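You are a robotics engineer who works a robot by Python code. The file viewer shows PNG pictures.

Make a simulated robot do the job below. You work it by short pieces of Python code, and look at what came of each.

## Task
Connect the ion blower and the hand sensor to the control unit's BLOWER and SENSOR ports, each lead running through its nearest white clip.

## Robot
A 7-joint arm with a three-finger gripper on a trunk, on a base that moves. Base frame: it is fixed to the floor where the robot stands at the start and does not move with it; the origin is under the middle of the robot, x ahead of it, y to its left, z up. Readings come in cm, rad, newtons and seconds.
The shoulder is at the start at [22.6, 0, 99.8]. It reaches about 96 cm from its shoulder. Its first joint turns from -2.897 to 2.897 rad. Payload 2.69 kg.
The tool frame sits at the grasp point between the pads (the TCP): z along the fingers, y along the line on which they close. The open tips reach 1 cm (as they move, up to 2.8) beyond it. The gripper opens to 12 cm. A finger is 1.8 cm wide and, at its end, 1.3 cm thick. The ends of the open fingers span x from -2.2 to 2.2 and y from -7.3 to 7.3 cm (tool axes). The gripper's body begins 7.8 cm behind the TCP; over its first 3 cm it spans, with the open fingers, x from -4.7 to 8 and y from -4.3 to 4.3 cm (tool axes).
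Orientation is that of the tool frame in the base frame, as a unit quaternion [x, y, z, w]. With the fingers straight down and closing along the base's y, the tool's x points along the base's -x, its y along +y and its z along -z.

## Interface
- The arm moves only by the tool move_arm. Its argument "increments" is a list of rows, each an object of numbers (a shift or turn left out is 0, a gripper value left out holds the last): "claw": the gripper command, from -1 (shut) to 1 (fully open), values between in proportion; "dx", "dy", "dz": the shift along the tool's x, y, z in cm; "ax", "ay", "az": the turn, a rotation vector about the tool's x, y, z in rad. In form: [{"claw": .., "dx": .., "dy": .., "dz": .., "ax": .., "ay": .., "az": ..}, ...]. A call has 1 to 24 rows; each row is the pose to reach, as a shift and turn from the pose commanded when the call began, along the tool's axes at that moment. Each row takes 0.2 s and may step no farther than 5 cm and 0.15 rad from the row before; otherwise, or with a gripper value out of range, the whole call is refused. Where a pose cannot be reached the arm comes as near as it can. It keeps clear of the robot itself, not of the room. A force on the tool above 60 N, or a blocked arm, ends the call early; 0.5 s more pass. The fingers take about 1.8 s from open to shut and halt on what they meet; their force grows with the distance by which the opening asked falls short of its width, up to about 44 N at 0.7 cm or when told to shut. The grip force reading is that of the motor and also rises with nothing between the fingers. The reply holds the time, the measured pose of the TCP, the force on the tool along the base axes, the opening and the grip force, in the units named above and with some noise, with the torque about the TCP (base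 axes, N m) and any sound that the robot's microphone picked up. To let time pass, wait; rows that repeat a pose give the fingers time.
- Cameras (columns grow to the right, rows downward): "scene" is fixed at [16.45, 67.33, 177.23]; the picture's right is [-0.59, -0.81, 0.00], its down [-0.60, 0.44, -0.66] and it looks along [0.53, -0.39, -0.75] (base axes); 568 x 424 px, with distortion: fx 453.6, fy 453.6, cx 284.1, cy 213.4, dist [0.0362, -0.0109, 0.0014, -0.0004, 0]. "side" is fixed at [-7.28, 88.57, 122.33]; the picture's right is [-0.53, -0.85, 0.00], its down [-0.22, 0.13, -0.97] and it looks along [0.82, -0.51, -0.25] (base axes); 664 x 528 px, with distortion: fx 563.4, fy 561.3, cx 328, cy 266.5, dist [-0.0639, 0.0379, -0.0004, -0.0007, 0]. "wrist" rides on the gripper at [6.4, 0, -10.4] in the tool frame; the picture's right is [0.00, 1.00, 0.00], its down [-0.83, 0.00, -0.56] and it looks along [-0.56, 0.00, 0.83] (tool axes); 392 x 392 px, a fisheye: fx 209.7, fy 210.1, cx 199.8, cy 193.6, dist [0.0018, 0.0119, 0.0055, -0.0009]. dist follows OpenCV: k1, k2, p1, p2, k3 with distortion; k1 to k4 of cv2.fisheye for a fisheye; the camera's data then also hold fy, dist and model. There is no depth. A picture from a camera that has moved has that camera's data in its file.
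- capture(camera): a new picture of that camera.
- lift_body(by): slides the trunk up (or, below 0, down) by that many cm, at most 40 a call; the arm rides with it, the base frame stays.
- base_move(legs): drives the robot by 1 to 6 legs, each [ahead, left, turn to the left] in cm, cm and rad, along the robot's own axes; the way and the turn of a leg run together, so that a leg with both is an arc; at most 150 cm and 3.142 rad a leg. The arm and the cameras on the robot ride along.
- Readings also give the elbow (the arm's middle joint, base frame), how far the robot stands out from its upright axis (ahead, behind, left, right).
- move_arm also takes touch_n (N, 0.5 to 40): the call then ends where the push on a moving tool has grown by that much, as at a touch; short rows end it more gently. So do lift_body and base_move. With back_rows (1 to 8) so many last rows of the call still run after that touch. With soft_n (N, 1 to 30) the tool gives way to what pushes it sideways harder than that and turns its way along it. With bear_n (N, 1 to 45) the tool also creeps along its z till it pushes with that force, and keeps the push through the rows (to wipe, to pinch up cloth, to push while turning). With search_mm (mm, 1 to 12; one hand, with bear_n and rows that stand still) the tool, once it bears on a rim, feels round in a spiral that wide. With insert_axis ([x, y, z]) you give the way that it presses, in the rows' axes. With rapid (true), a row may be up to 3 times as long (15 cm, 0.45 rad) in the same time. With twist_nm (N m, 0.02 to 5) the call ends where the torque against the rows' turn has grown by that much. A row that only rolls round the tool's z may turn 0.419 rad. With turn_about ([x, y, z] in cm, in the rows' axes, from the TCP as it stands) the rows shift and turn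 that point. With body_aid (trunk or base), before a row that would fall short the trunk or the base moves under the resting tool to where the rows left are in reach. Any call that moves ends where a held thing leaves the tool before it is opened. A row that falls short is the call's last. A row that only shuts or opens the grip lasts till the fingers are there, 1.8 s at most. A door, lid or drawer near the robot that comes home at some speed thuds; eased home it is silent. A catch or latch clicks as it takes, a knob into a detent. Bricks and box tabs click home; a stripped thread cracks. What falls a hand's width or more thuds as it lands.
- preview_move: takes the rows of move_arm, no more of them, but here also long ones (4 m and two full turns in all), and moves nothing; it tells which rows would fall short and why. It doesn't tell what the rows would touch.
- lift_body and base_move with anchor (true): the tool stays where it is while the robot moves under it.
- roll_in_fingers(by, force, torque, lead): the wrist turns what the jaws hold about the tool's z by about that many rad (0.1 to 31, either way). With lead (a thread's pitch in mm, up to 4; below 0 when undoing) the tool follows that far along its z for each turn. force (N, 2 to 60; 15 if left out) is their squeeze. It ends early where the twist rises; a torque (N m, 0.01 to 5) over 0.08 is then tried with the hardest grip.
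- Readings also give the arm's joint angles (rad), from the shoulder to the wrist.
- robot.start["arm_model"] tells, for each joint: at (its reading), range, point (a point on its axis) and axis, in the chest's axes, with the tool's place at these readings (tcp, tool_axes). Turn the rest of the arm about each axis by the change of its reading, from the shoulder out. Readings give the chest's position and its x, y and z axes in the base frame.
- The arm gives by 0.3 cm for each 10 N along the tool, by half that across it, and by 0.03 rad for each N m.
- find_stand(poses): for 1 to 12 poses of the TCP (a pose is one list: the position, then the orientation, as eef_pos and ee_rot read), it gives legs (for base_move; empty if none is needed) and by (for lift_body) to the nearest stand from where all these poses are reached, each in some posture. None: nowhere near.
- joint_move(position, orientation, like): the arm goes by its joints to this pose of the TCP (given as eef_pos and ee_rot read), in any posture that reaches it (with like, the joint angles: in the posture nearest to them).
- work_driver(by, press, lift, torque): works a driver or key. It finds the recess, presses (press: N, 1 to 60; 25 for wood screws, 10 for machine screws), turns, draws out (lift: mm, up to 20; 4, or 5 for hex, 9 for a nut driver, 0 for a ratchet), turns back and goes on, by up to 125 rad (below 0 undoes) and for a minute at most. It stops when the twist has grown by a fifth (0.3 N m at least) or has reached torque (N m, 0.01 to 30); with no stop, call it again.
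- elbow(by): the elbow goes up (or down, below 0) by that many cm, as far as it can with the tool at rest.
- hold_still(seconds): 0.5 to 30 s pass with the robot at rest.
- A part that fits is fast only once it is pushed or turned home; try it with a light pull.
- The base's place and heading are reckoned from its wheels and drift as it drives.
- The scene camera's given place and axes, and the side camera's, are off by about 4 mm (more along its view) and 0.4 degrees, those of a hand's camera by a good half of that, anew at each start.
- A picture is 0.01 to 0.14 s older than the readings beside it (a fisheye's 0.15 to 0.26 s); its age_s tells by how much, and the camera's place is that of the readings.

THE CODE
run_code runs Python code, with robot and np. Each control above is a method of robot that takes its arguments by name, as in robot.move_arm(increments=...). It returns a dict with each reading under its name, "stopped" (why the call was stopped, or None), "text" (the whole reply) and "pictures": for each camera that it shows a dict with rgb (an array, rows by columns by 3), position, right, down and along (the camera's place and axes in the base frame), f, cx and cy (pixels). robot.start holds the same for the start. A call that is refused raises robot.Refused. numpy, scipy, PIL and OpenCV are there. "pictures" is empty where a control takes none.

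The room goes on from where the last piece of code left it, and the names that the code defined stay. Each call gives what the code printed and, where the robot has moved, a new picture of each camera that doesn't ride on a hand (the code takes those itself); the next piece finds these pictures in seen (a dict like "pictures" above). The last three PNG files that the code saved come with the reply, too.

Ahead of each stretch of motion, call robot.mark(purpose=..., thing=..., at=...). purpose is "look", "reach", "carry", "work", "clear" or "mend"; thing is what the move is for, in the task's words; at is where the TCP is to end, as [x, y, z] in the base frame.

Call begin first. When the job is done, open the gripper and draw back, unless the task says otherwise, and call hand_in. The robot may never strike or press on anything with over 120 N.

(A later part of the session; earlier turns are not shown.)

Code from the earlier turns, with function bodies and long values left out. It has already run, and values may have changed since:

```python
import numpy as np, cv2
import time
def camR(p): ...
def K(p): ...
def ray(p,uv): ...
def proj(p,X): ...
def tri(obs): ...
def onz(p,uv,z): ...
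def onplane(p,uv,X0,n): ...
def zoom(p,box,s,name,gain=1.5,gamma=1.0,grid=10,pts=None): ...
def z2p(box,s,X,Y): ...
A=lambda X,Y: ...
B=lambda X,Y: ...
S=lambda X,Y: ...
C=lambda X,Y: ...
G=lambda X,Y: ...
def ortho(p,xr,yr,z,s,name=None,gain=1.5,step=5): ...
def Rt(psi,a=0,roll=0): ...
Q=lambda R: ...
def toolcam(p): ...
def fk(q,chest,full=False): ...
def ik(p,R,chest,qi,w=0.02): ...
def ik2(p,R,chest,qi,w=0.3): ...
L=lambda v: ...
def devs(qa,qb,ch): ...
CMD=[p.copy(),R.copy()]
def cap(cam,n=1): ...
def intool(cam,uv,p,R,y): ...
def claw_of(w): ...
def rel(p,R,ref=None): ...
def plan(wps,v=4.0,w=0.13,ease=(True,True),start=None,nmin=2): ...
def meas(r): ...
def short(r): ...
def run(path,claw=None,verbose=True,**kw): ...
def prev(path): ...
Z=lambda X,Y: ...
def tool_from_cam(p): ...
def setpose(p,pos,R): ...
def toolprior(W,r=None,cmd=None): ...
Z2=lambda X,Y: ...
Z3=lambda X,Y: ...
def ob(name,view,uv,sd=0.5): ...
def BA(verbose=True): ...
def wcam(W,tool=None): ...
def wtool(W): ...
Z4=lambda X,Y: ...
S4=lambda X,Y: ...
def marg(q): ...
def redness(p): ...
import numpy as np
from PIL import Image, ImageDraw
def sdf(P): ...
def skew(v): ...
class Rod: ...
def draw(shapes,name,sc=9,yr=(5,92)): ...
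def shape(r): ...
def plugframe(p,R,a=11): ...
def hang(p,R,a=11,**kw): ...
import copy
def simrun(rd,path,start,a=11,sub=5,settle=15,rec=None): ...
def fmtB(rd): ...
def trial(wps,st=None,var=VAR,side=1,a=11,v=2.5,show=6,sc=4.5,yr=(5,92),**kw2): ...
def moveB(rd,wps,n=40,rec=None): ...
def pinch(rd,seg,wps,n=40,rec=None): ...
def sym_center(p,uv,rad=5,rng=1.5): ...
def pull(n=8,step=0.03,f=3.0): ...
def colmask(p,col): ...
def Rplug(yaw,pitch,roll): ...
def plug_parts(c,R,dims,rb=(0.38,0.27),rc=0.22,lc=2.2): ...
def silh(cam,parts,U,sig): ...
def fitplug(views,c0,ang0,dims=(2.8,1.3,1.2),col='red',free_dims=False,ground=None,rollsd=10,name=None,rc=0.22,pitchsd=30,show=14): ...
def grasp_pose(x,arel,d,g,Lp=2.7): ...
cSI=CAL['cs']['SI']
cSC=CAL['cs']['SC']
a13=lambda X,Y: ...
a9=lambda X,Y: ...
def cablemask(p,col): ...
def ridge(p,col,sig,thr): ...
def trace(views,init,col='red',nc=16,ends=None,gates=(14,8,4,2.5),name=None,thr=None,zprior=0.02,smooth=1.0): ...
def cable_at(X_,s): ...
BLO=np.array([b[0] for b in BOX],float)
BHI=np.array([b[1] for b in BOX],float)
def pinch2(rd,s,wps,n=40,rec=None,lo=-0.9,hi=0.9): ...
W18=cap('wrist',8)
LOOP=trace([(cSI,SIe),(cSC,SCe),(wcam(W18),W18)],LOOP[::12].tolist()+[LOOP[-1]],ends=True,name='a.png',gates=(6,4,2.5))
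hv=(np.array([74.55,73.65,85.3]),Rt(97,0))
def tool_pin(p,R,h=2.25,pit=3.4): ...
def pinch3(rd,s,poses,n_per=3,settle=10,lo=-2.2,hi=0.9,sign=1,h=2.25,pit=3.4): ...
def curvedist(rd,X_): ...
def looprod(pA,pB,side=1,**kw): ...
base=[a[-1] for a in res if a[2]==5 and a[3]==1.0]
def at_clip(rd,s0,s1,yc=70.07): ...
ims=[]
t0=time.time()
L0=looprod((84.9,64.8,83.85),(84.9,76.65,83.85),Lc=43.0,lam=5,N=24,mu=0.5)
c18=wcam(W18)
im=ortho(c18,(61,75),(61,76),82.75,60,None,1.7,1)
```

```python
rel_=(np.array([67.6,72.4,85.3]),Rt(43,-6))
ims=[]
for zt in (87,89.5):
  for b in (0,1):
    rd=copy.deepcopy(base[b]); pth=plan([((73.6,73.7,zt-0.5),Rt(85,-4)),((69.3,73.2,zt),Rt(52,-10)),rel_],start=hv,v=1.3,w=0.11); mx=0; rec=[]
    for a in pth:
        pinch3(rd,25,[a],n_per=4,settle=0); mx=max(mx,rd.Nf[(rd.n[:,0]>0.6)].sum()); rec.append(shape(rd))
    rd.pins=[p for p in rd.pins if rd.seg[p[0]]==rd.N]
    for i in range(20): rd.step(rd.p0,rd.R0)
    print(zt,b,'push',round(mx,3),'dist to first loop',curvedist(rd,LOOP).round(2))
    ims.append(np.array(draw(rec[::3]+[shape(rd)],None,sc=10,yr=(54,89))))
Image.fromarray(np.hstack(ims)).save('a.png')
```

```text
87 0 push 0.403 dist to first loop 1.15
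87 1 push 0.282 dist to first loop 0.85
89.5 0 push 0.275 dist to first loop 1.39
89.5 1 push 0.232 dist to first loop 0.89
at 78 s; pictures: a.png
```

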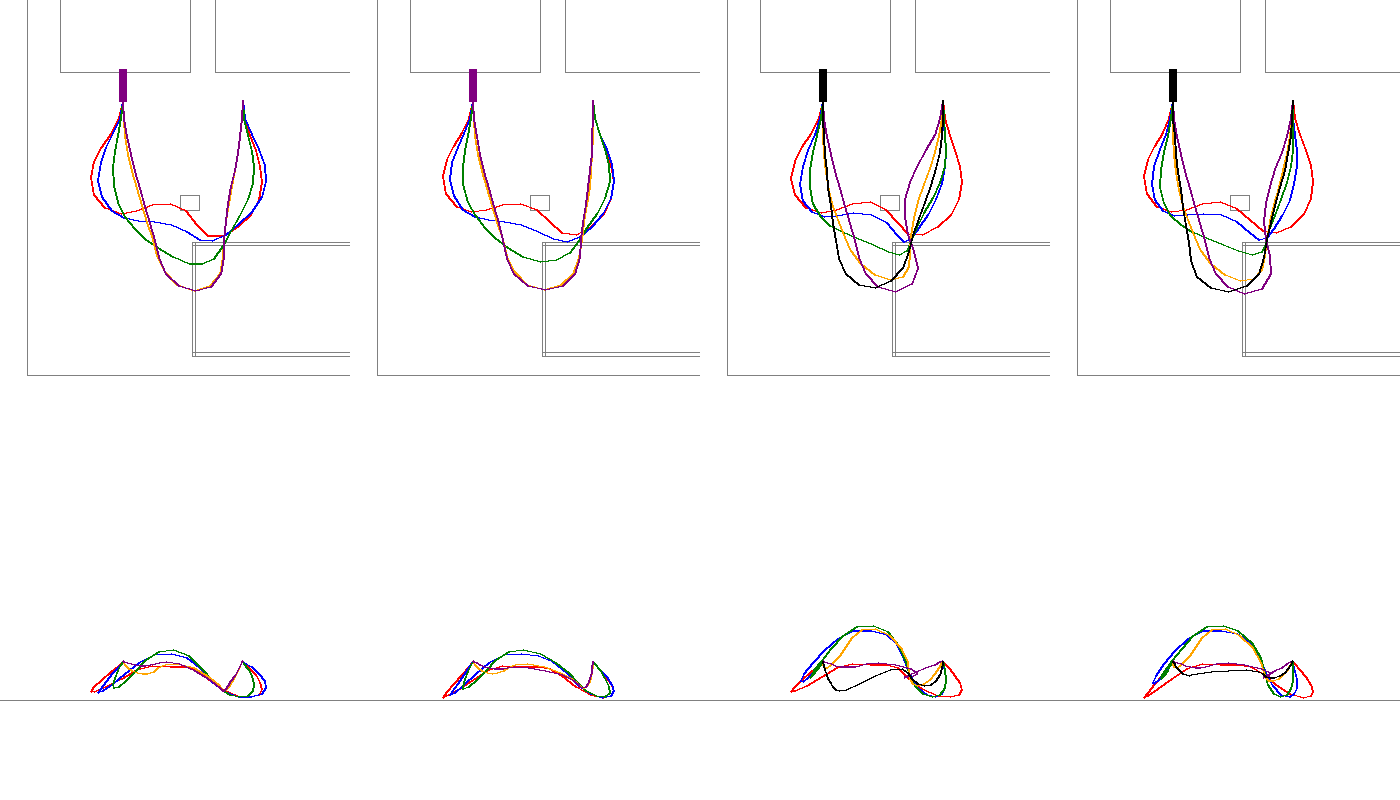

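```python
ims=[]
cands=[[((75,73.6,90),Rt(80,-15)),((72,73.2,92),Rt(55,-22)),((68.6,72.6,89),Rt(44,-14)),rel_],
       [((74.6,74.6,89),Rt(65,-15)),((71.5,74.5,90),Rt(45,-22)),((68.4,73,88),Rt(42,-14)),rel_],
       [((75.5,73.6,92),Rt(80,-15)),((73,73.2,94),Rt(55,-22)),((69.2,72.6,90.5),Rt(44,-14)),rel_]]
for wps in cands:
  for b in (0,1):
    rd=copy.deepcopy(base[b]); pth=plan(wps,start=hv,v=1.3,w=0.11); mx=0; rec=[]
    for a in pth:
        pinch3(rd,25,[a],n_per=4,settle=0); mx=max(mx,rd.Nf[(rd.n[:,0]>0.6)].sum()); rec.append(shape(rd))
    rd.pins=[p for p in rd.pins if rd.seg[p[0]]==rd.N]
    for i in range(20): rd.step(rd.p0,rd.R0)
    print(b,'push',round(mx,3),'dist to first loop',curvedist(rd,LOOP).round(2))
    ims.append(np.array(draw(rec[::3]+[shape(rd)],None,sc=8,yr=(54,89))))
Image.fromarray(np.hstack(ims)).save('a.png')
```

```text
0 push 0.0 dist to first loop 0.51
1 push 0.0 dist to first loop 0.4
0 push 0.012 dist to first loop 0.51
1 push 0.0 dist to first loop 0.4
0 push 0.0 dist to first loop 0.51
1 push 0.0 dist to first loop 0.4
at 78 s; pictures: a.png
```

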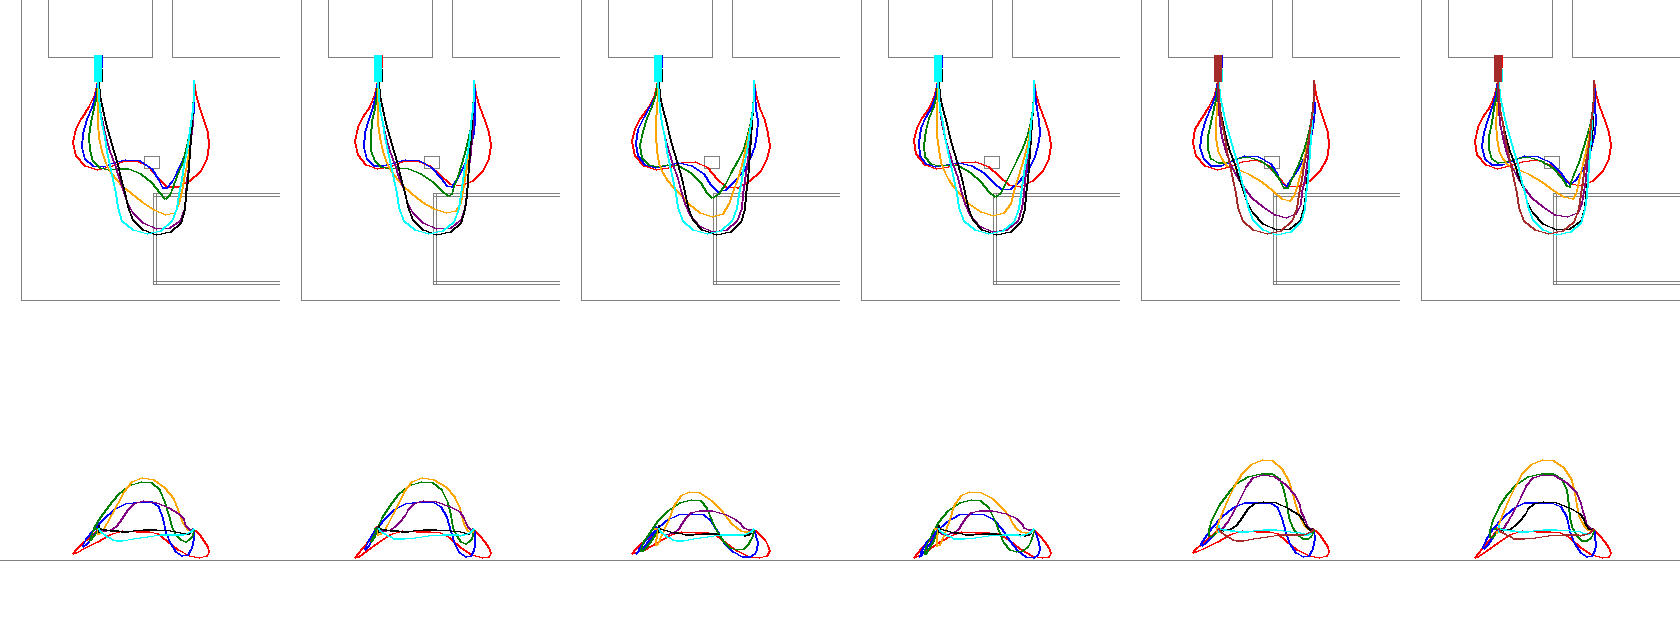

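```python
rel_=(np.array([67.85,73.0,85.2]),Rt(41,-7))
wps=[((75,73.6,90),Rt(80,-8)),((72.2,73.2,92),Rt(55,-12)),((68.9,72.9,89),Rt(44,-10)),rel_]
rd=copy.deepcopy(base[0]); pth=plan(wps,start=hv,v=1.3,w=0.11); mx=0
for a in pth: pinch3(rd,25,[a],n_per=4,settle=0); mx=max(mx,rd.Nf[(rd.n[:,0]>0.6)].sum())
print('push',mx)
path=plan(wps,v=1.9,w=0.12); t=robot.preview_move(increments=[rel(*a) for a in path])['text']; print(len(path),t)
if t.startswith('every') and mx<0.1:
    robot.mark(purpose="mend",thing="red lead, to be pinched on its straight part",at=L(rel_[0]))
    r=run(path+[rel_],claw=[-1]*len(path)+[claw_of(1.6)])
    W21=cap('wrist',4); toolprior(W21,r,CMD); SIh=cap('side',4);SCh=cap('scene',4)
    zoom(W21,(0,0,392,300),3,'b.png',1.4,grid=20)
    LOOP2=trace([(cSI,SIh),(cSC,SCh),(wcam(W21),W21)],LOOP[::12].tolist()+[LOOP[-1]],ends=True,name='a.png',gates=(10,6,4,2.5))
    for s in (18,22,24,25,26,28): print(s,*cable_at(LOOP2,s))
```

```text
push 1.3022284532665596e-07
13 every row is in reach
t 80.8 pos [67.82, 73.03, 85.1] F [-0.1, 0.6, -0.7] T [-0.03, 0.03, -0.02] w 1.56 gf 0.1 q [-1.737, 1.766, 1.6, 1.276, -1.794, -1.724, -0.248] stopped: None
   > joints allow a turn about the tool's z of: [3.142, -2.793]
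   err to last row [-0.03  0.03 -0.1 ] [-0.12  0.42 -0.18]
18 [67.95 72.65 82.76] [-0.67 -0.72  0.18]
22 [66.22 69.12 83.18] [-0.19 -0.98 -0.01]
24 [66.47 67.19 83.08] [ 0.52 -0.85 -0.08]
25 [67.16 66.47 82.99] [ 0.8  -0.58 -0.1 ]
26 [68.04 66.02 82.89] [ 0.93 -0.37 -0.09]
28 [69.97 65.51 82.76] [ 0.98 -0.19 -0.04]
at 81 s; pictures: scene, side, b.png, a.png
```

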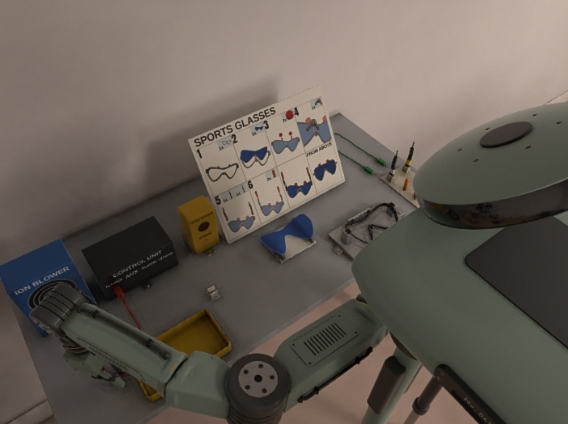

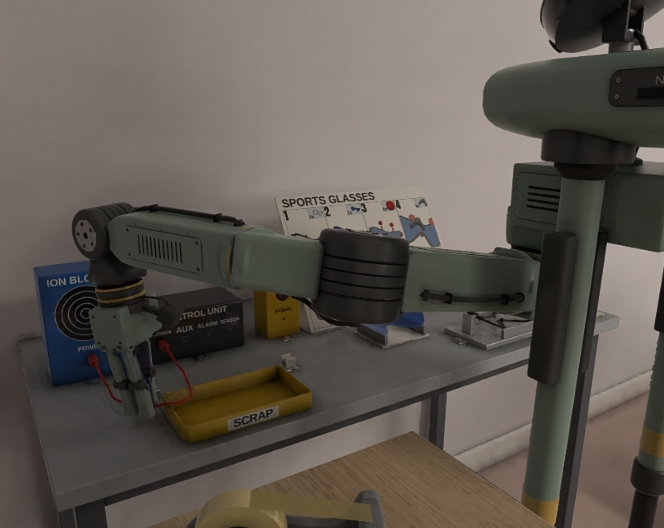

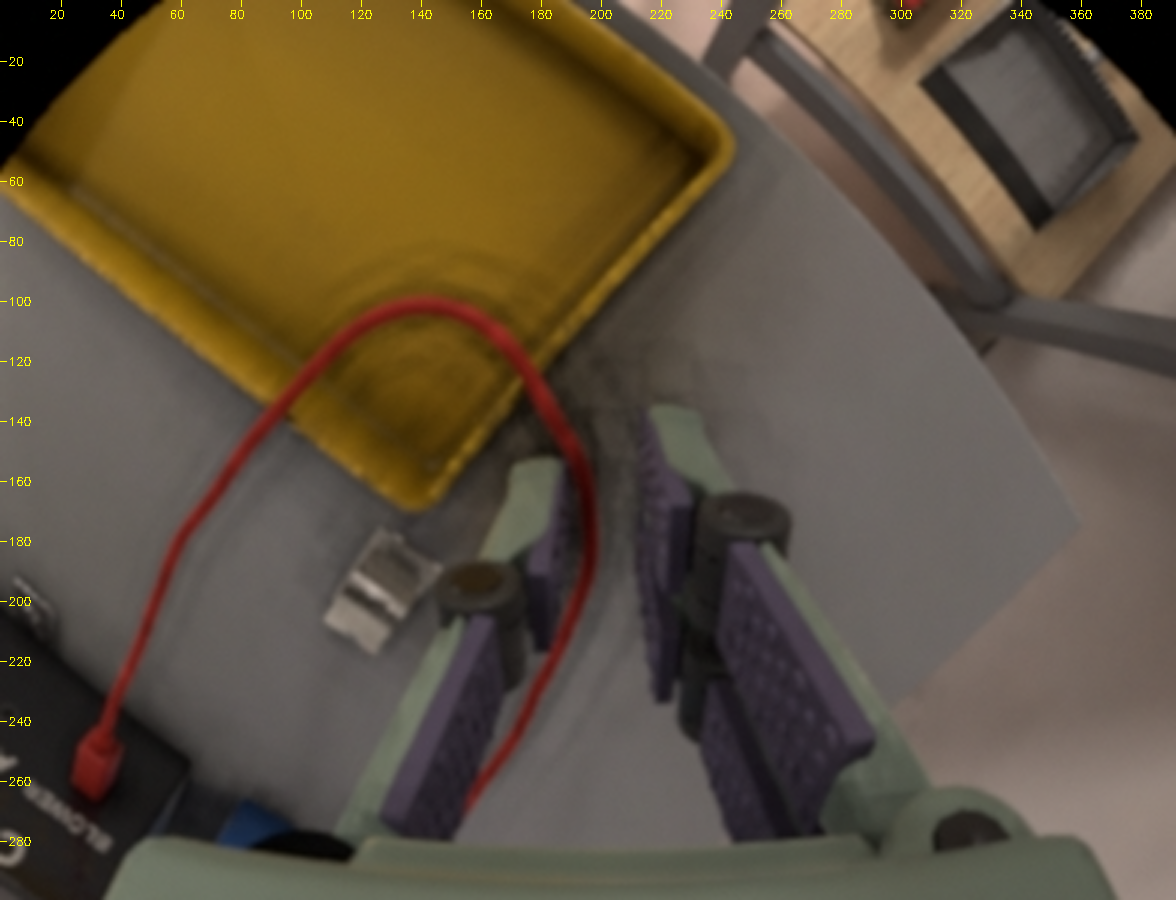

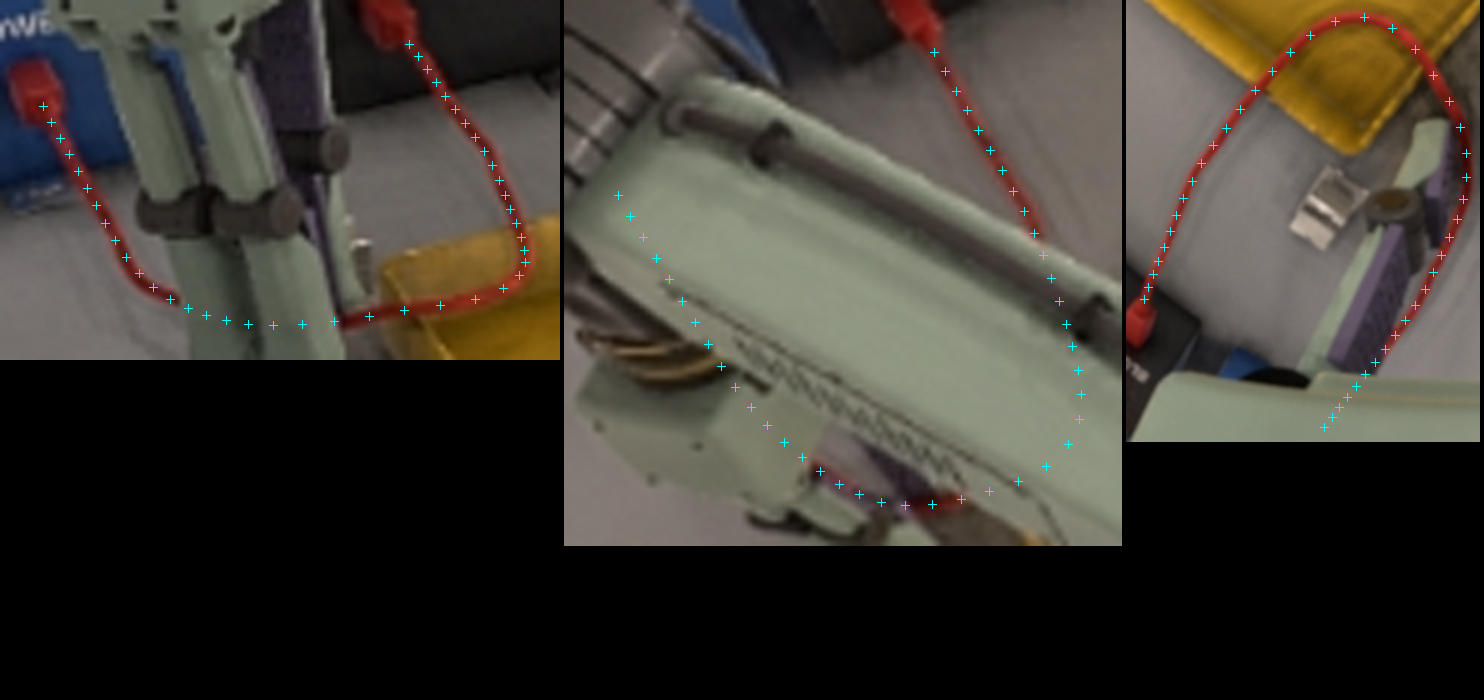

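```python
pc,tc=cable_at(LOOP2,24.8); Rg=Rt(np.degrees(np.arctan2(-tc[1],-tc[0])),0); pg=pc-Rg[:,2]*2.35; print(pc,tc,pg)
robot.mark(purpose="reach",thing="red lead, on its BLOWER leg",at=L(pg))
hv=(pg+[0,0,1.6],Rg)
path=plan([(CMD[0]+[0,0,2.0],Rt(46,-6)),((67.2,69,87.8),Rt(100,-2)),hv],v=2.0,w=0.135)
r=run(path+[hv,hv])
W22=cap('wrist',6); toolprior(W22,r,CMD); SIi=cap('side',6);SCi=cap('scene',6)
zoom(W22,(0,0,392,300),3,'b.png',1.4,grid=20)
LOOP2=trace([(cSI,SIi),(cSC,SCi),(wcam(W22),W22)],LOOP2[::12].tolist()+[LOOP2[-1]],ends=True,name='a.png',gates=(6,4,2.5))
for s in (22,24,24.75,26,28): print(s,*cable_at(LOOP2,s))
print(len(LOOP2)*.25)
```

```text
[66.96 66.62 83.01] [ 0.75 -0.65 -0.1 ] [66.96 66.62 85.36]
t 84.2 pos [66.83, 66.71, 87.02] F [0.0, 0.1, 0.3] T [-0.01, 0.03, 0.02] w 1.56 gf 0.1 q [-1.93, 1.876, 1.583, 1.665, -1.874, -1.534, -2.147] stopped: None
   > mean force: [-0.01, -0.28, 0.35]
   > joints allow a turn about the tool's z of: [5.061, -0.873]
   err to last row [-0.13  0.09  0.06] [-0.17  0.19  0.05]
22 [67.18 69.87 83.42] [-0.25 -0.96  0.1 ]
24 [67.09 67.9  83.49] [ 0.28 -0.96 -0.03]
24.75 [67.41 67.23 83.45] [ 0.57 -0.82 -0.07]
26 [68.34 66.41 83.34] [ 0.83 -0.54 -0.1 ]
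28 [70.13 65.56 83.12] [ 0.93 -0.35 -0.11]
42.75
at 84 s; pictures: scene, side, b.png, a.png
```

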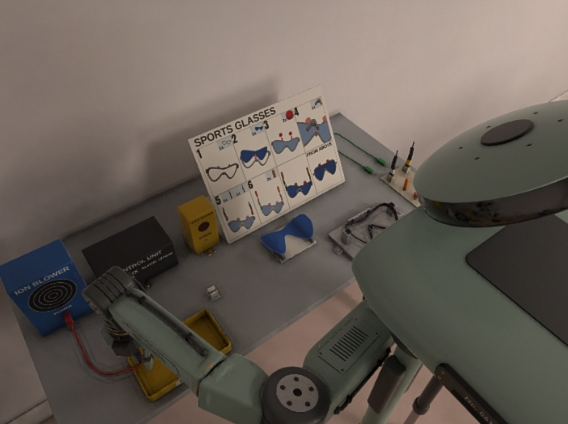

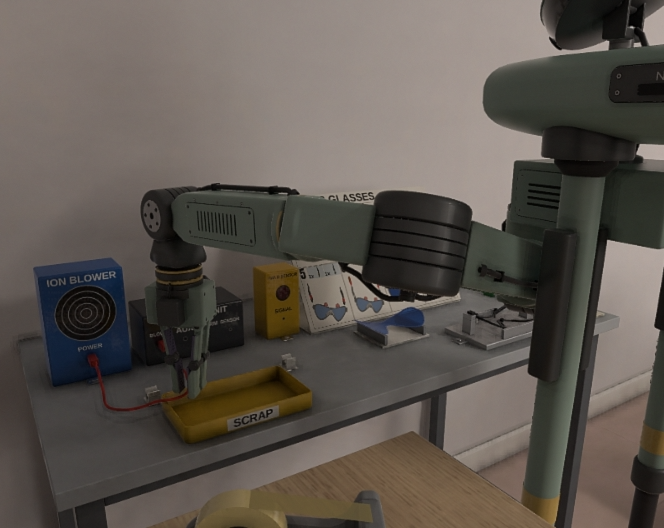

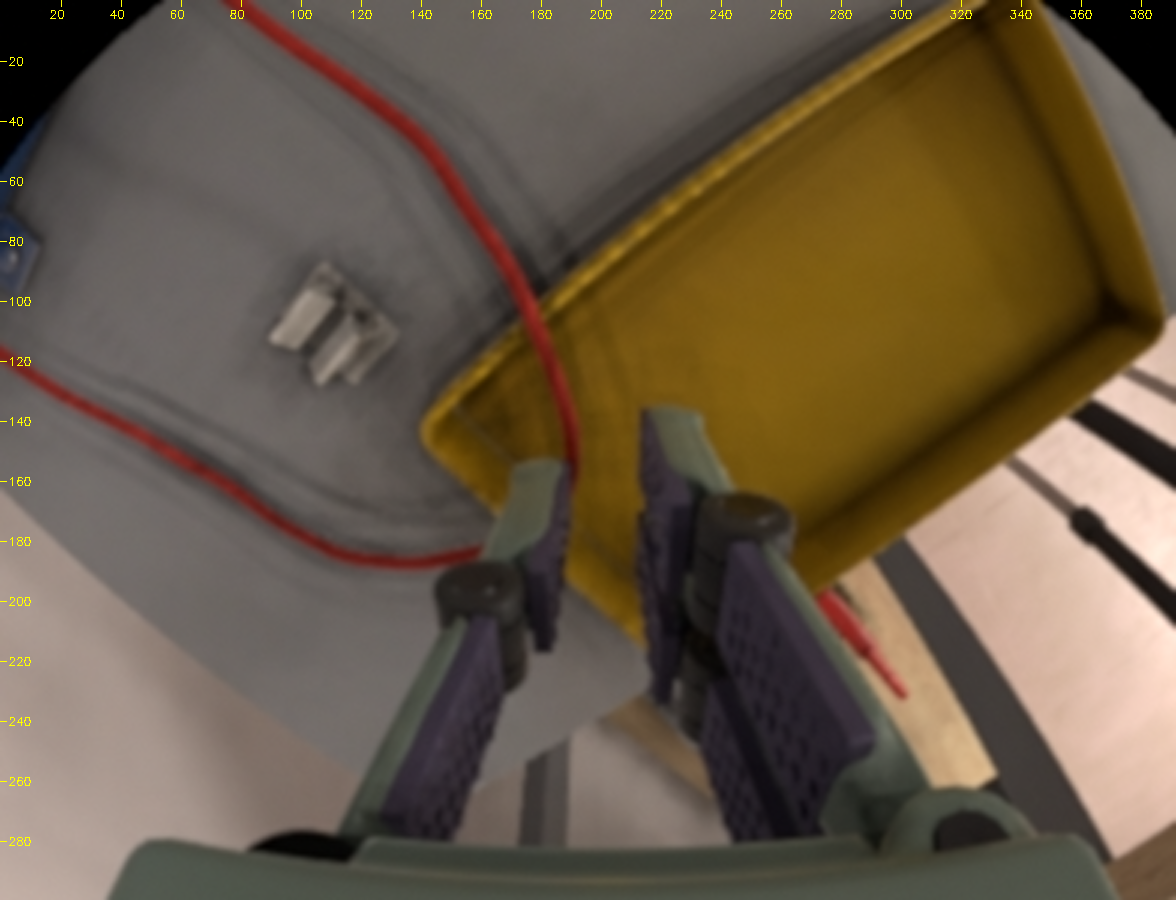

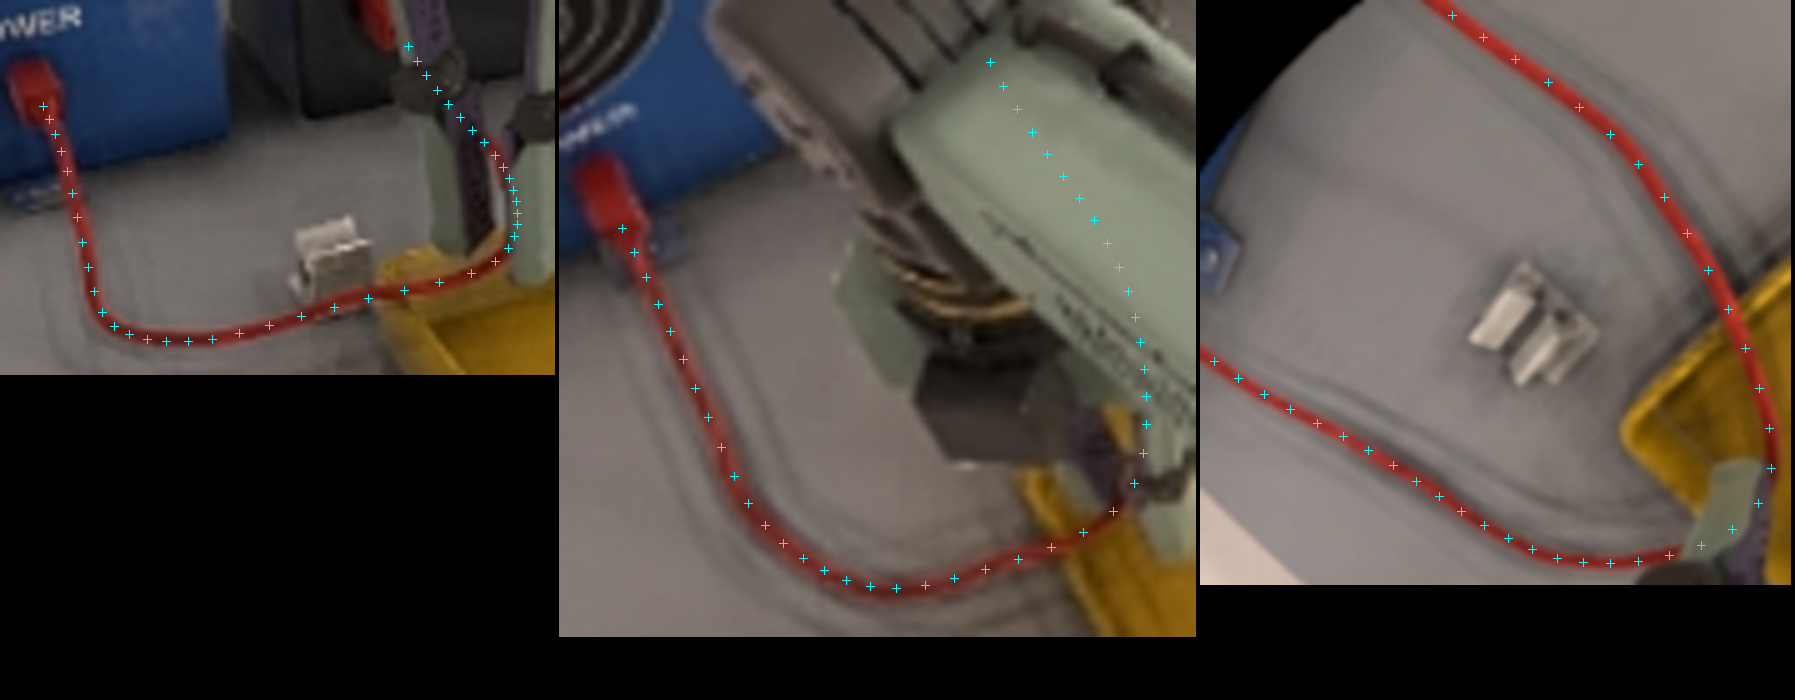

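```python
pc,tc=cable_at(LOOP2,25.0); Rg=Rt(np.degrees(np.arctan2(-tc[1],-tc[0])),0); pg=pc-Rg[:,2]*2.3+(CMD[0]-W22['tool'][0]); print(pc,tc,pg)
g=(pg,Rg); path=plan([(pg+[0,0,1.1],Rg),g],v=0.8)
r=run(path+[g,g],claw=[claw_of(1.6)]*(len(path)+1)+[-1])
W23=cap('wrist',6); toolprior(W23,r,CMD); SIj=cap('side',6)
zoom(W23,(140,90,270,230),7,'a.png',1.8,grid=10)
zoom(SIj,(135,370,225,425),11,'b.png',1.9,grid=10)
```

```text
[67.57 67.04 83.43] [ 0.65 -0.76 -0.08] [67.73 66.99 85.71]
t 86.4 pos [67.7, 67.23, 85.76] F [-0.4, -0.1, 0.6] T [0.0, 0.01, 0.0] w 0.26 gf 38.8 q [-1.902, 1.838, 1.59, 1.642, -1.838, -1.538, -2.0] stopped: None
   > mean force: [0.12, 0.27, 0.0]
   > joints allow a turn about the tool's z of: [4.887, -0.873]
   err to last row [-0.03  0.24  0.05] [-0.16  0.2  -0.48]
at 86 s; pictures: scene, side, a.png, b.png
```

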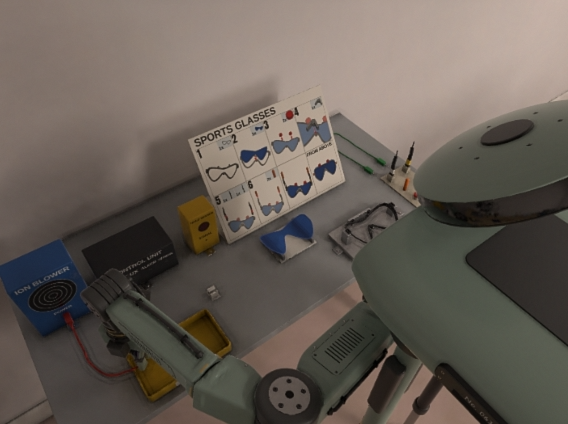

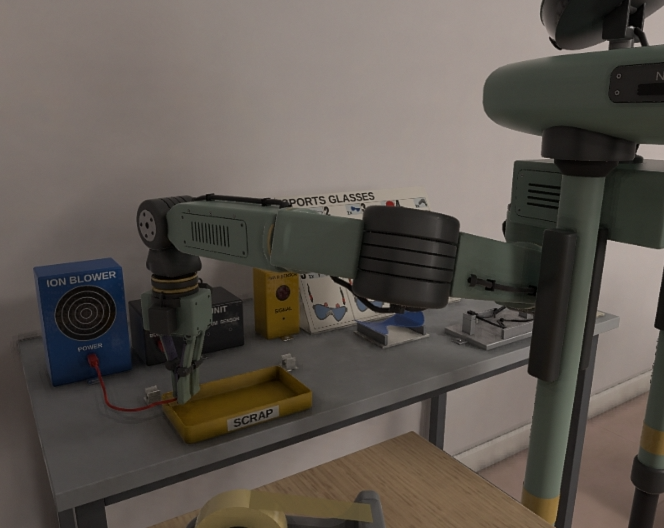

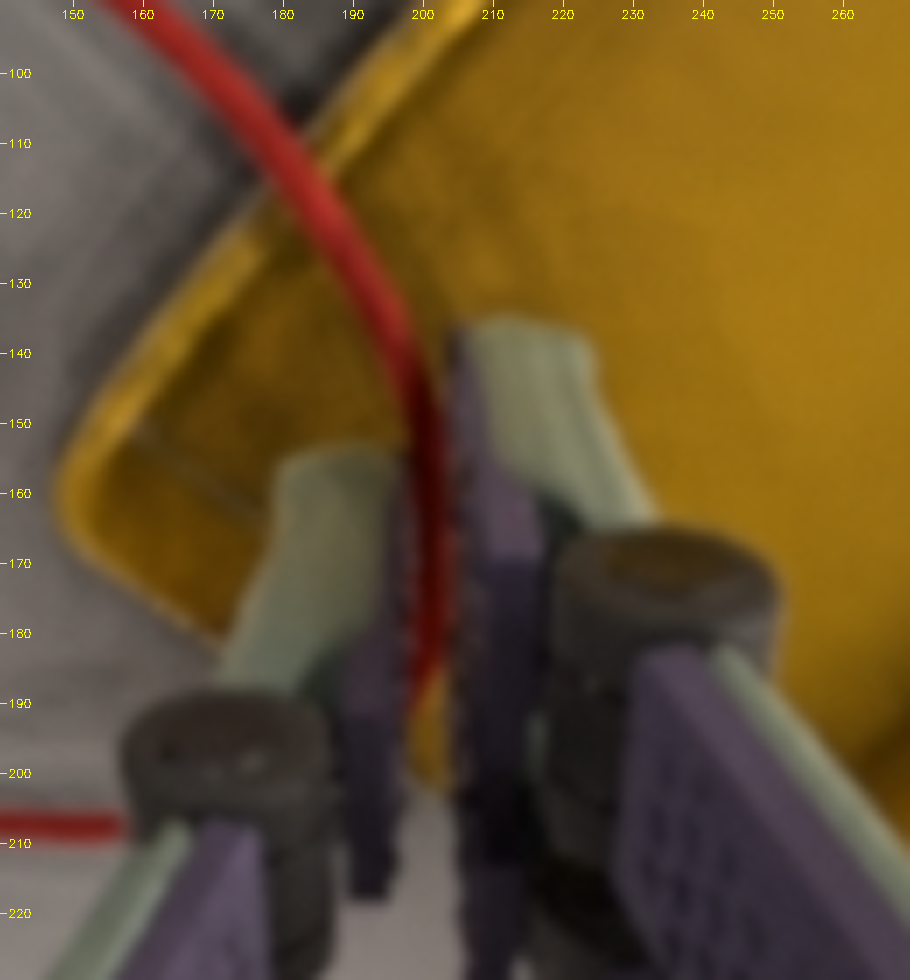

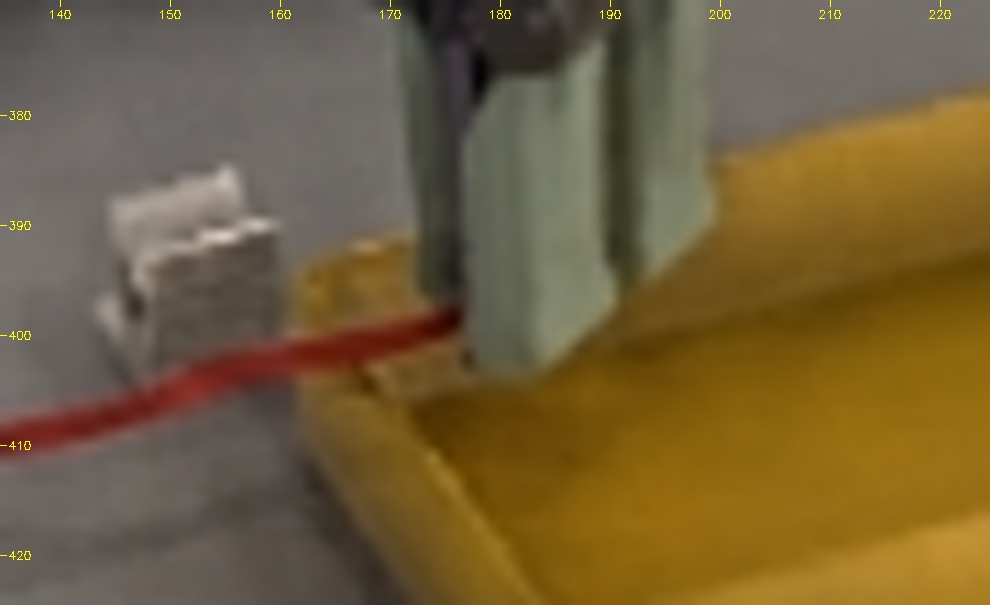

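```python
robot.mark(purpose="carry",thing="red lead to the left white clip",at=[74.65,73.7,83.0])
hv=(np.array([74.62,73.7,85.1]),Rt(95,0))
path=plan([((68.5,68.2,87.1),Rt(126,0)),((71.6,72.3,86.9),Rt(108,0)),hv],v=1.5,w=0.11)
r=run(path+[hv,hv])
W24=cap('wrist',8); toolprior(W24,r,CMD); SIk=cap('side',8);SCk=cap('scene',8)
zoom(W24,(0,0,392,300),3,'a.png',1.4,grid=20)
zoom(SIk,(60,330,210,440),8,'b.png',1.9,grid=10)
im=ortho(wcam(W24),(70,79),(65,76),81.9,80,'c.png',1.7,1)
```

```text
t 88.7 pos [74.48, 73.79, 85.11] F [0.1, 0.0, 0.3] T [-0.01, 0.01, -0.02] w 0.26 gf 43.7 q [-1.628, 1.759, 1.602, 1.208, -1.758, -1.614, -1.23] stopped: None
   > mean force: [-0.35, 0.25, 0.04]
   > joints allow a turn about the tool's z of: [4.189, -1.745]
   err to last row [-0.14  0.09  0.01] [-0.1   0.4  -0.22]
at 89 s; pictures: scene, side, a.png, b.png, c.png
```

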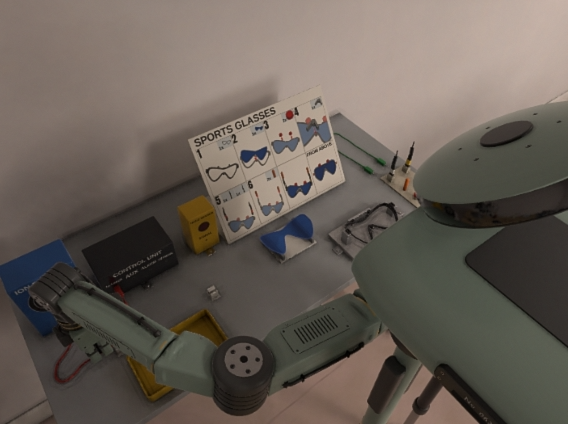

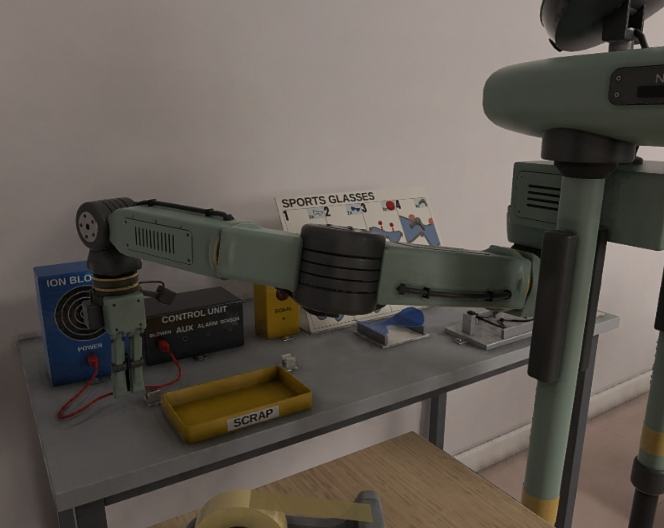

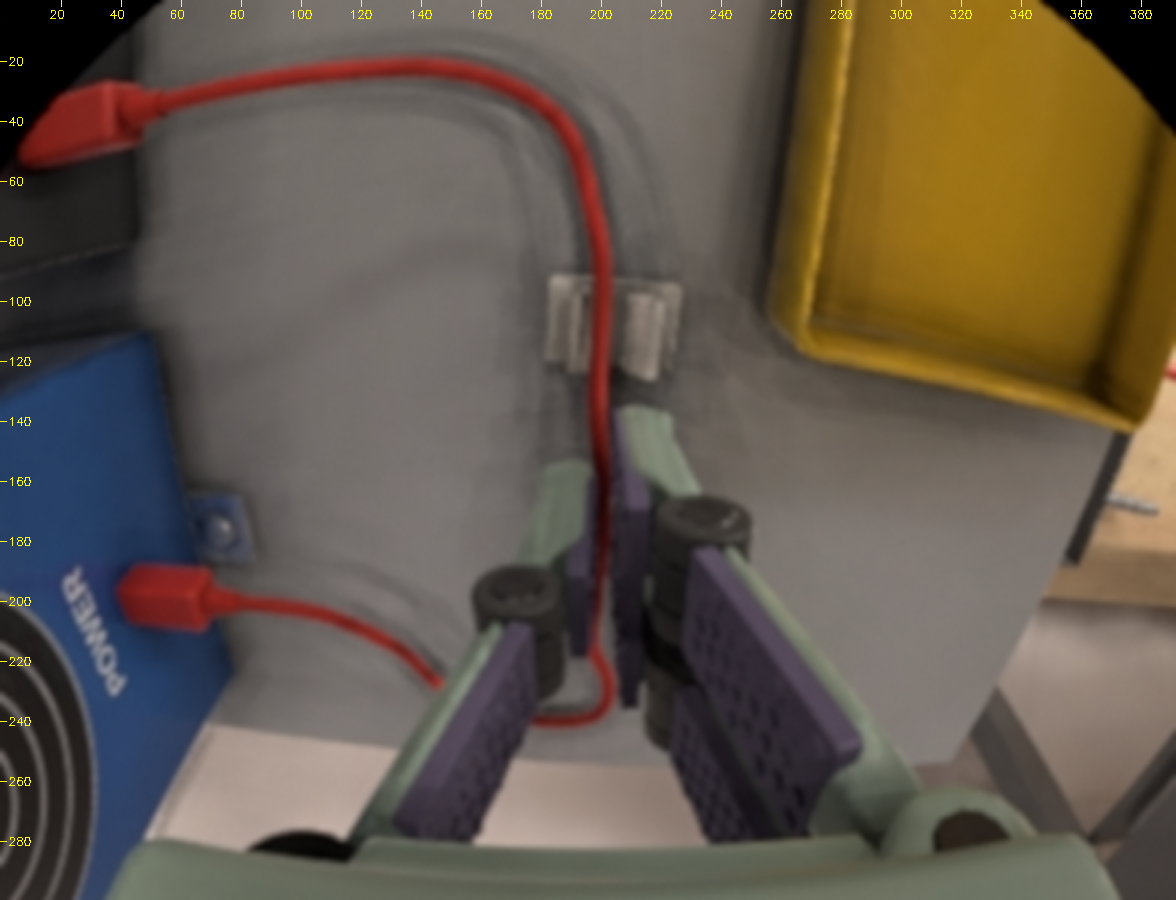

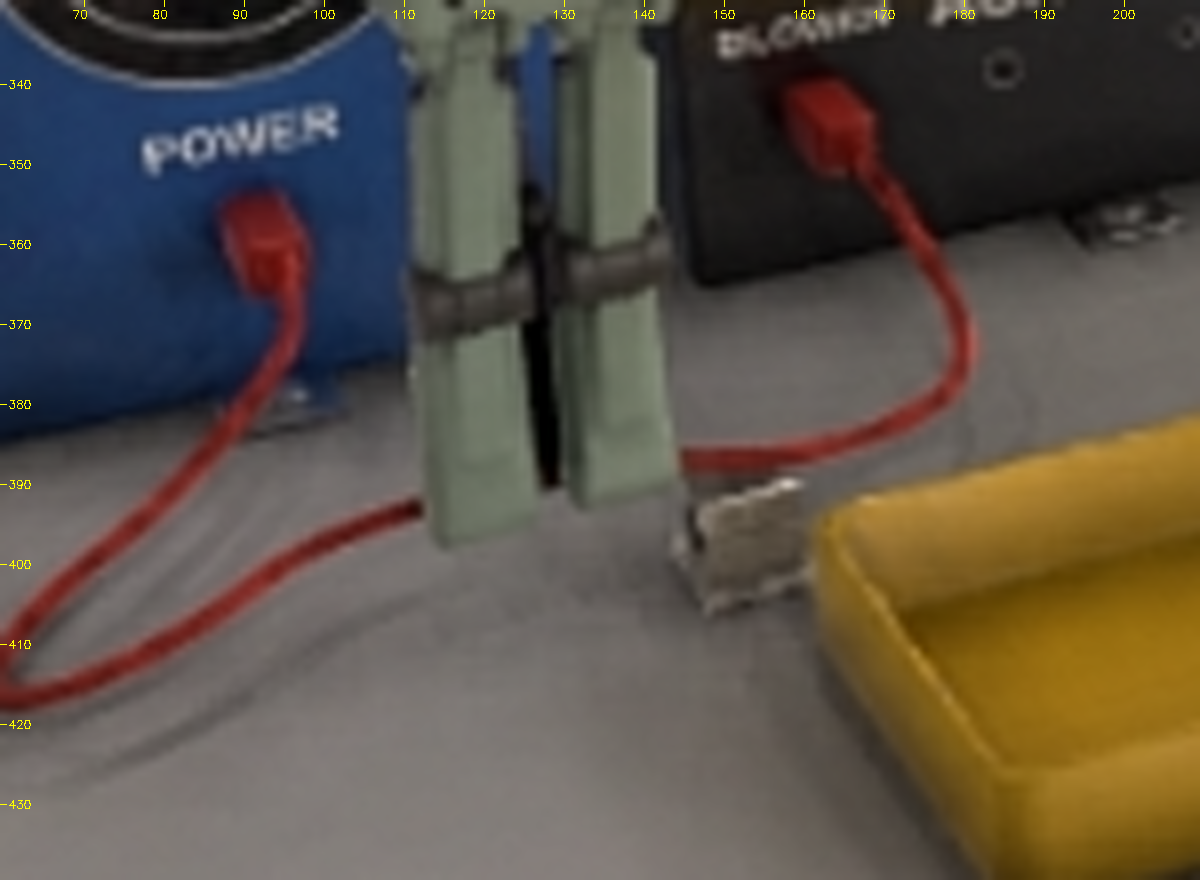

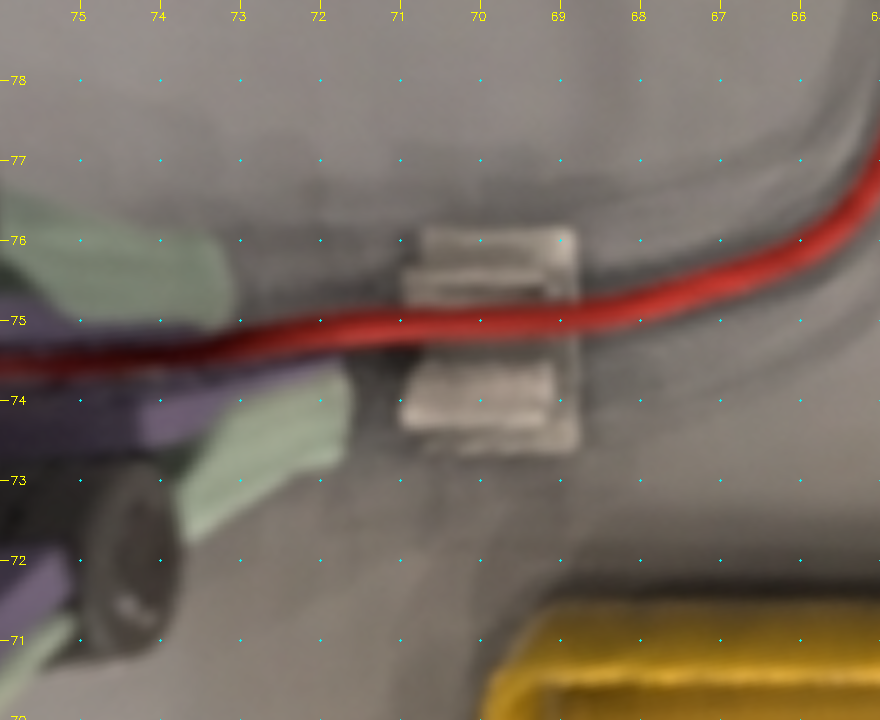

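```python
robot.mark(purpose="work",thing="red lead into the left white clip",at=[74.35,73.65,83.0])
t1=(np.array([74.37,73.65,84.2]),Rt(93,0))
r=run(plan([t1],v=0.4)+[t1,t1])
W25=cap('wrist',8); toolprior(W25,r,CMD); SIl=cap('side',8)
zoom(SIl,(125,365,185,415),16,'b.png',1.9,grid=10)
im=ortho(wcam(W25),(71,78),(66,74),81.5,110,'c.png',1.8,1)
```

```text
t 90.0 pos [74.25, 73.77, 84.11] F [-1.9, -0.2, 0.2] T [0.0, 0.04, -0.01] w 0.26 gf 44.2 q [-1.639, 1.759, 1.625, 1.225, -1.763, -1.59, -1.199] stopped: None
   > mean force: [-0.29, -0.33, -0.04]
   > joints allow a turn about the tool's z of: [4.189, -1.745]
   err to last row [-0.12  0.12 -0.09] [-0.01  0.32 -0.08]
at 90 s; pictures: scene, side, b.png, c.png
```

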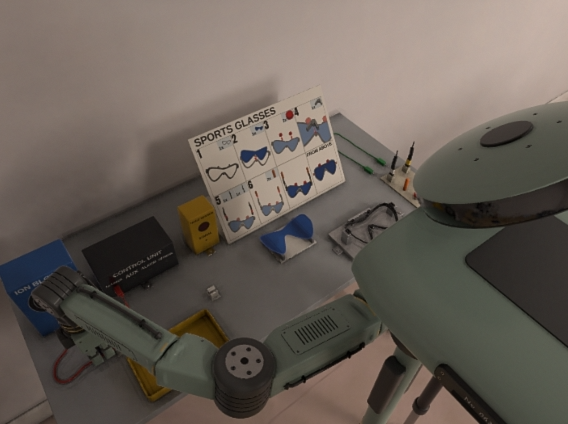

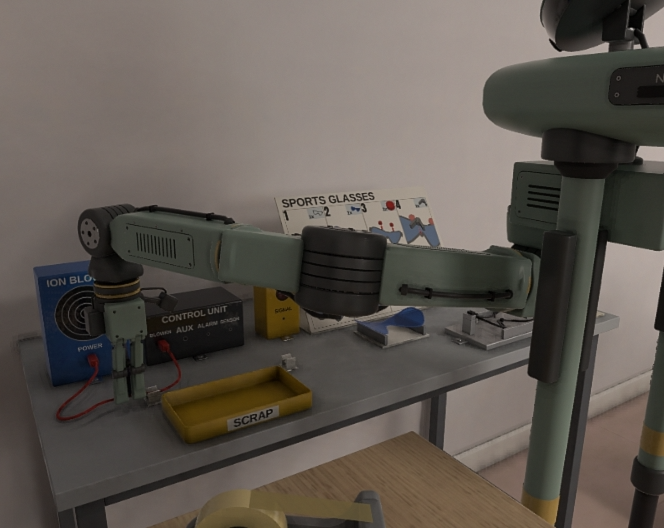

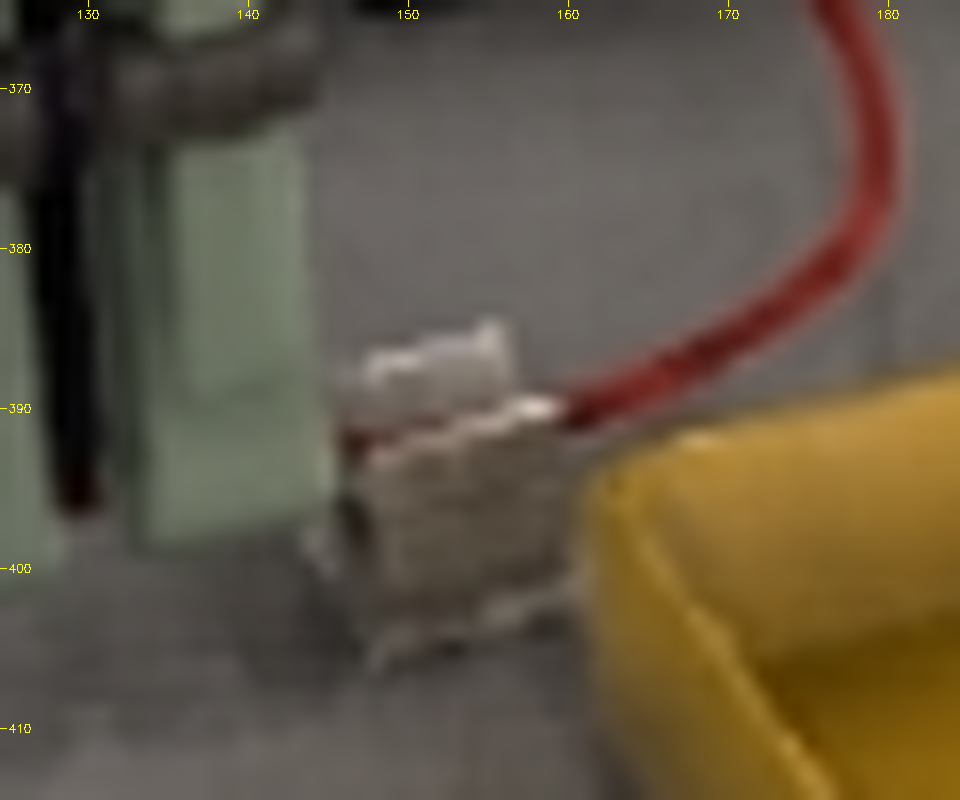

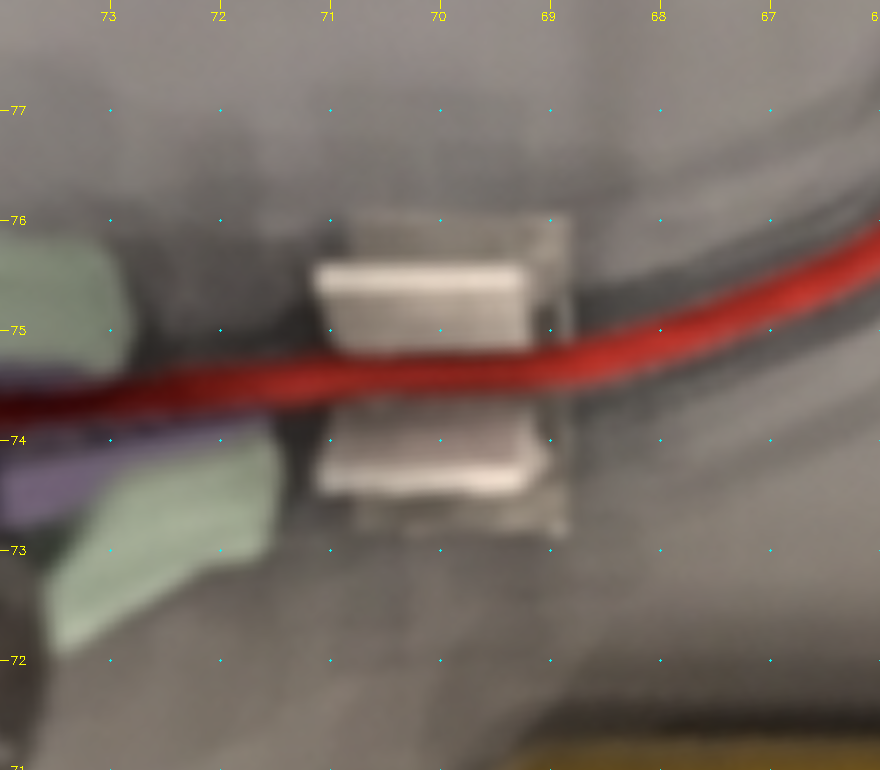

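```python
t2=(np.array([74.4,73.65,83.0]),Rt(93,0))
r=run(plan([t2],v=0.3)+[t2,t2],touch_n=6)
W26=cap('wrist',8); toolprior(W26,r,CMD); SIm=cap('side',8)
zoom(SIm,(125,365,185,415),16,'b.png',1.9,grid=10)
im=ortho(wcam(W26),(71,78),(66,74),81.0,110,'c.png',2.0,1)
```

```text
t 91.8 pos [74.38, 73.83, 82.92] F [0.0, 0.1, -0.5] T [-0.03, -0.02, 0.03] w 0.26 gf 43.4 q [-1.641, 1.742, 1.63, 1.234, -1.749, -1.578, -1.204] stopped: None
   > mean force: [-0.22, 0.06, -0.24]
   > joints allow a turn about the tool's z of: [4.189, -1.745]
   err to last row [-0.02  0.18 -0.08] [-0.01  0.32 -0.08]
at 92 s; pictures: scene, side, b.png, c.png
```

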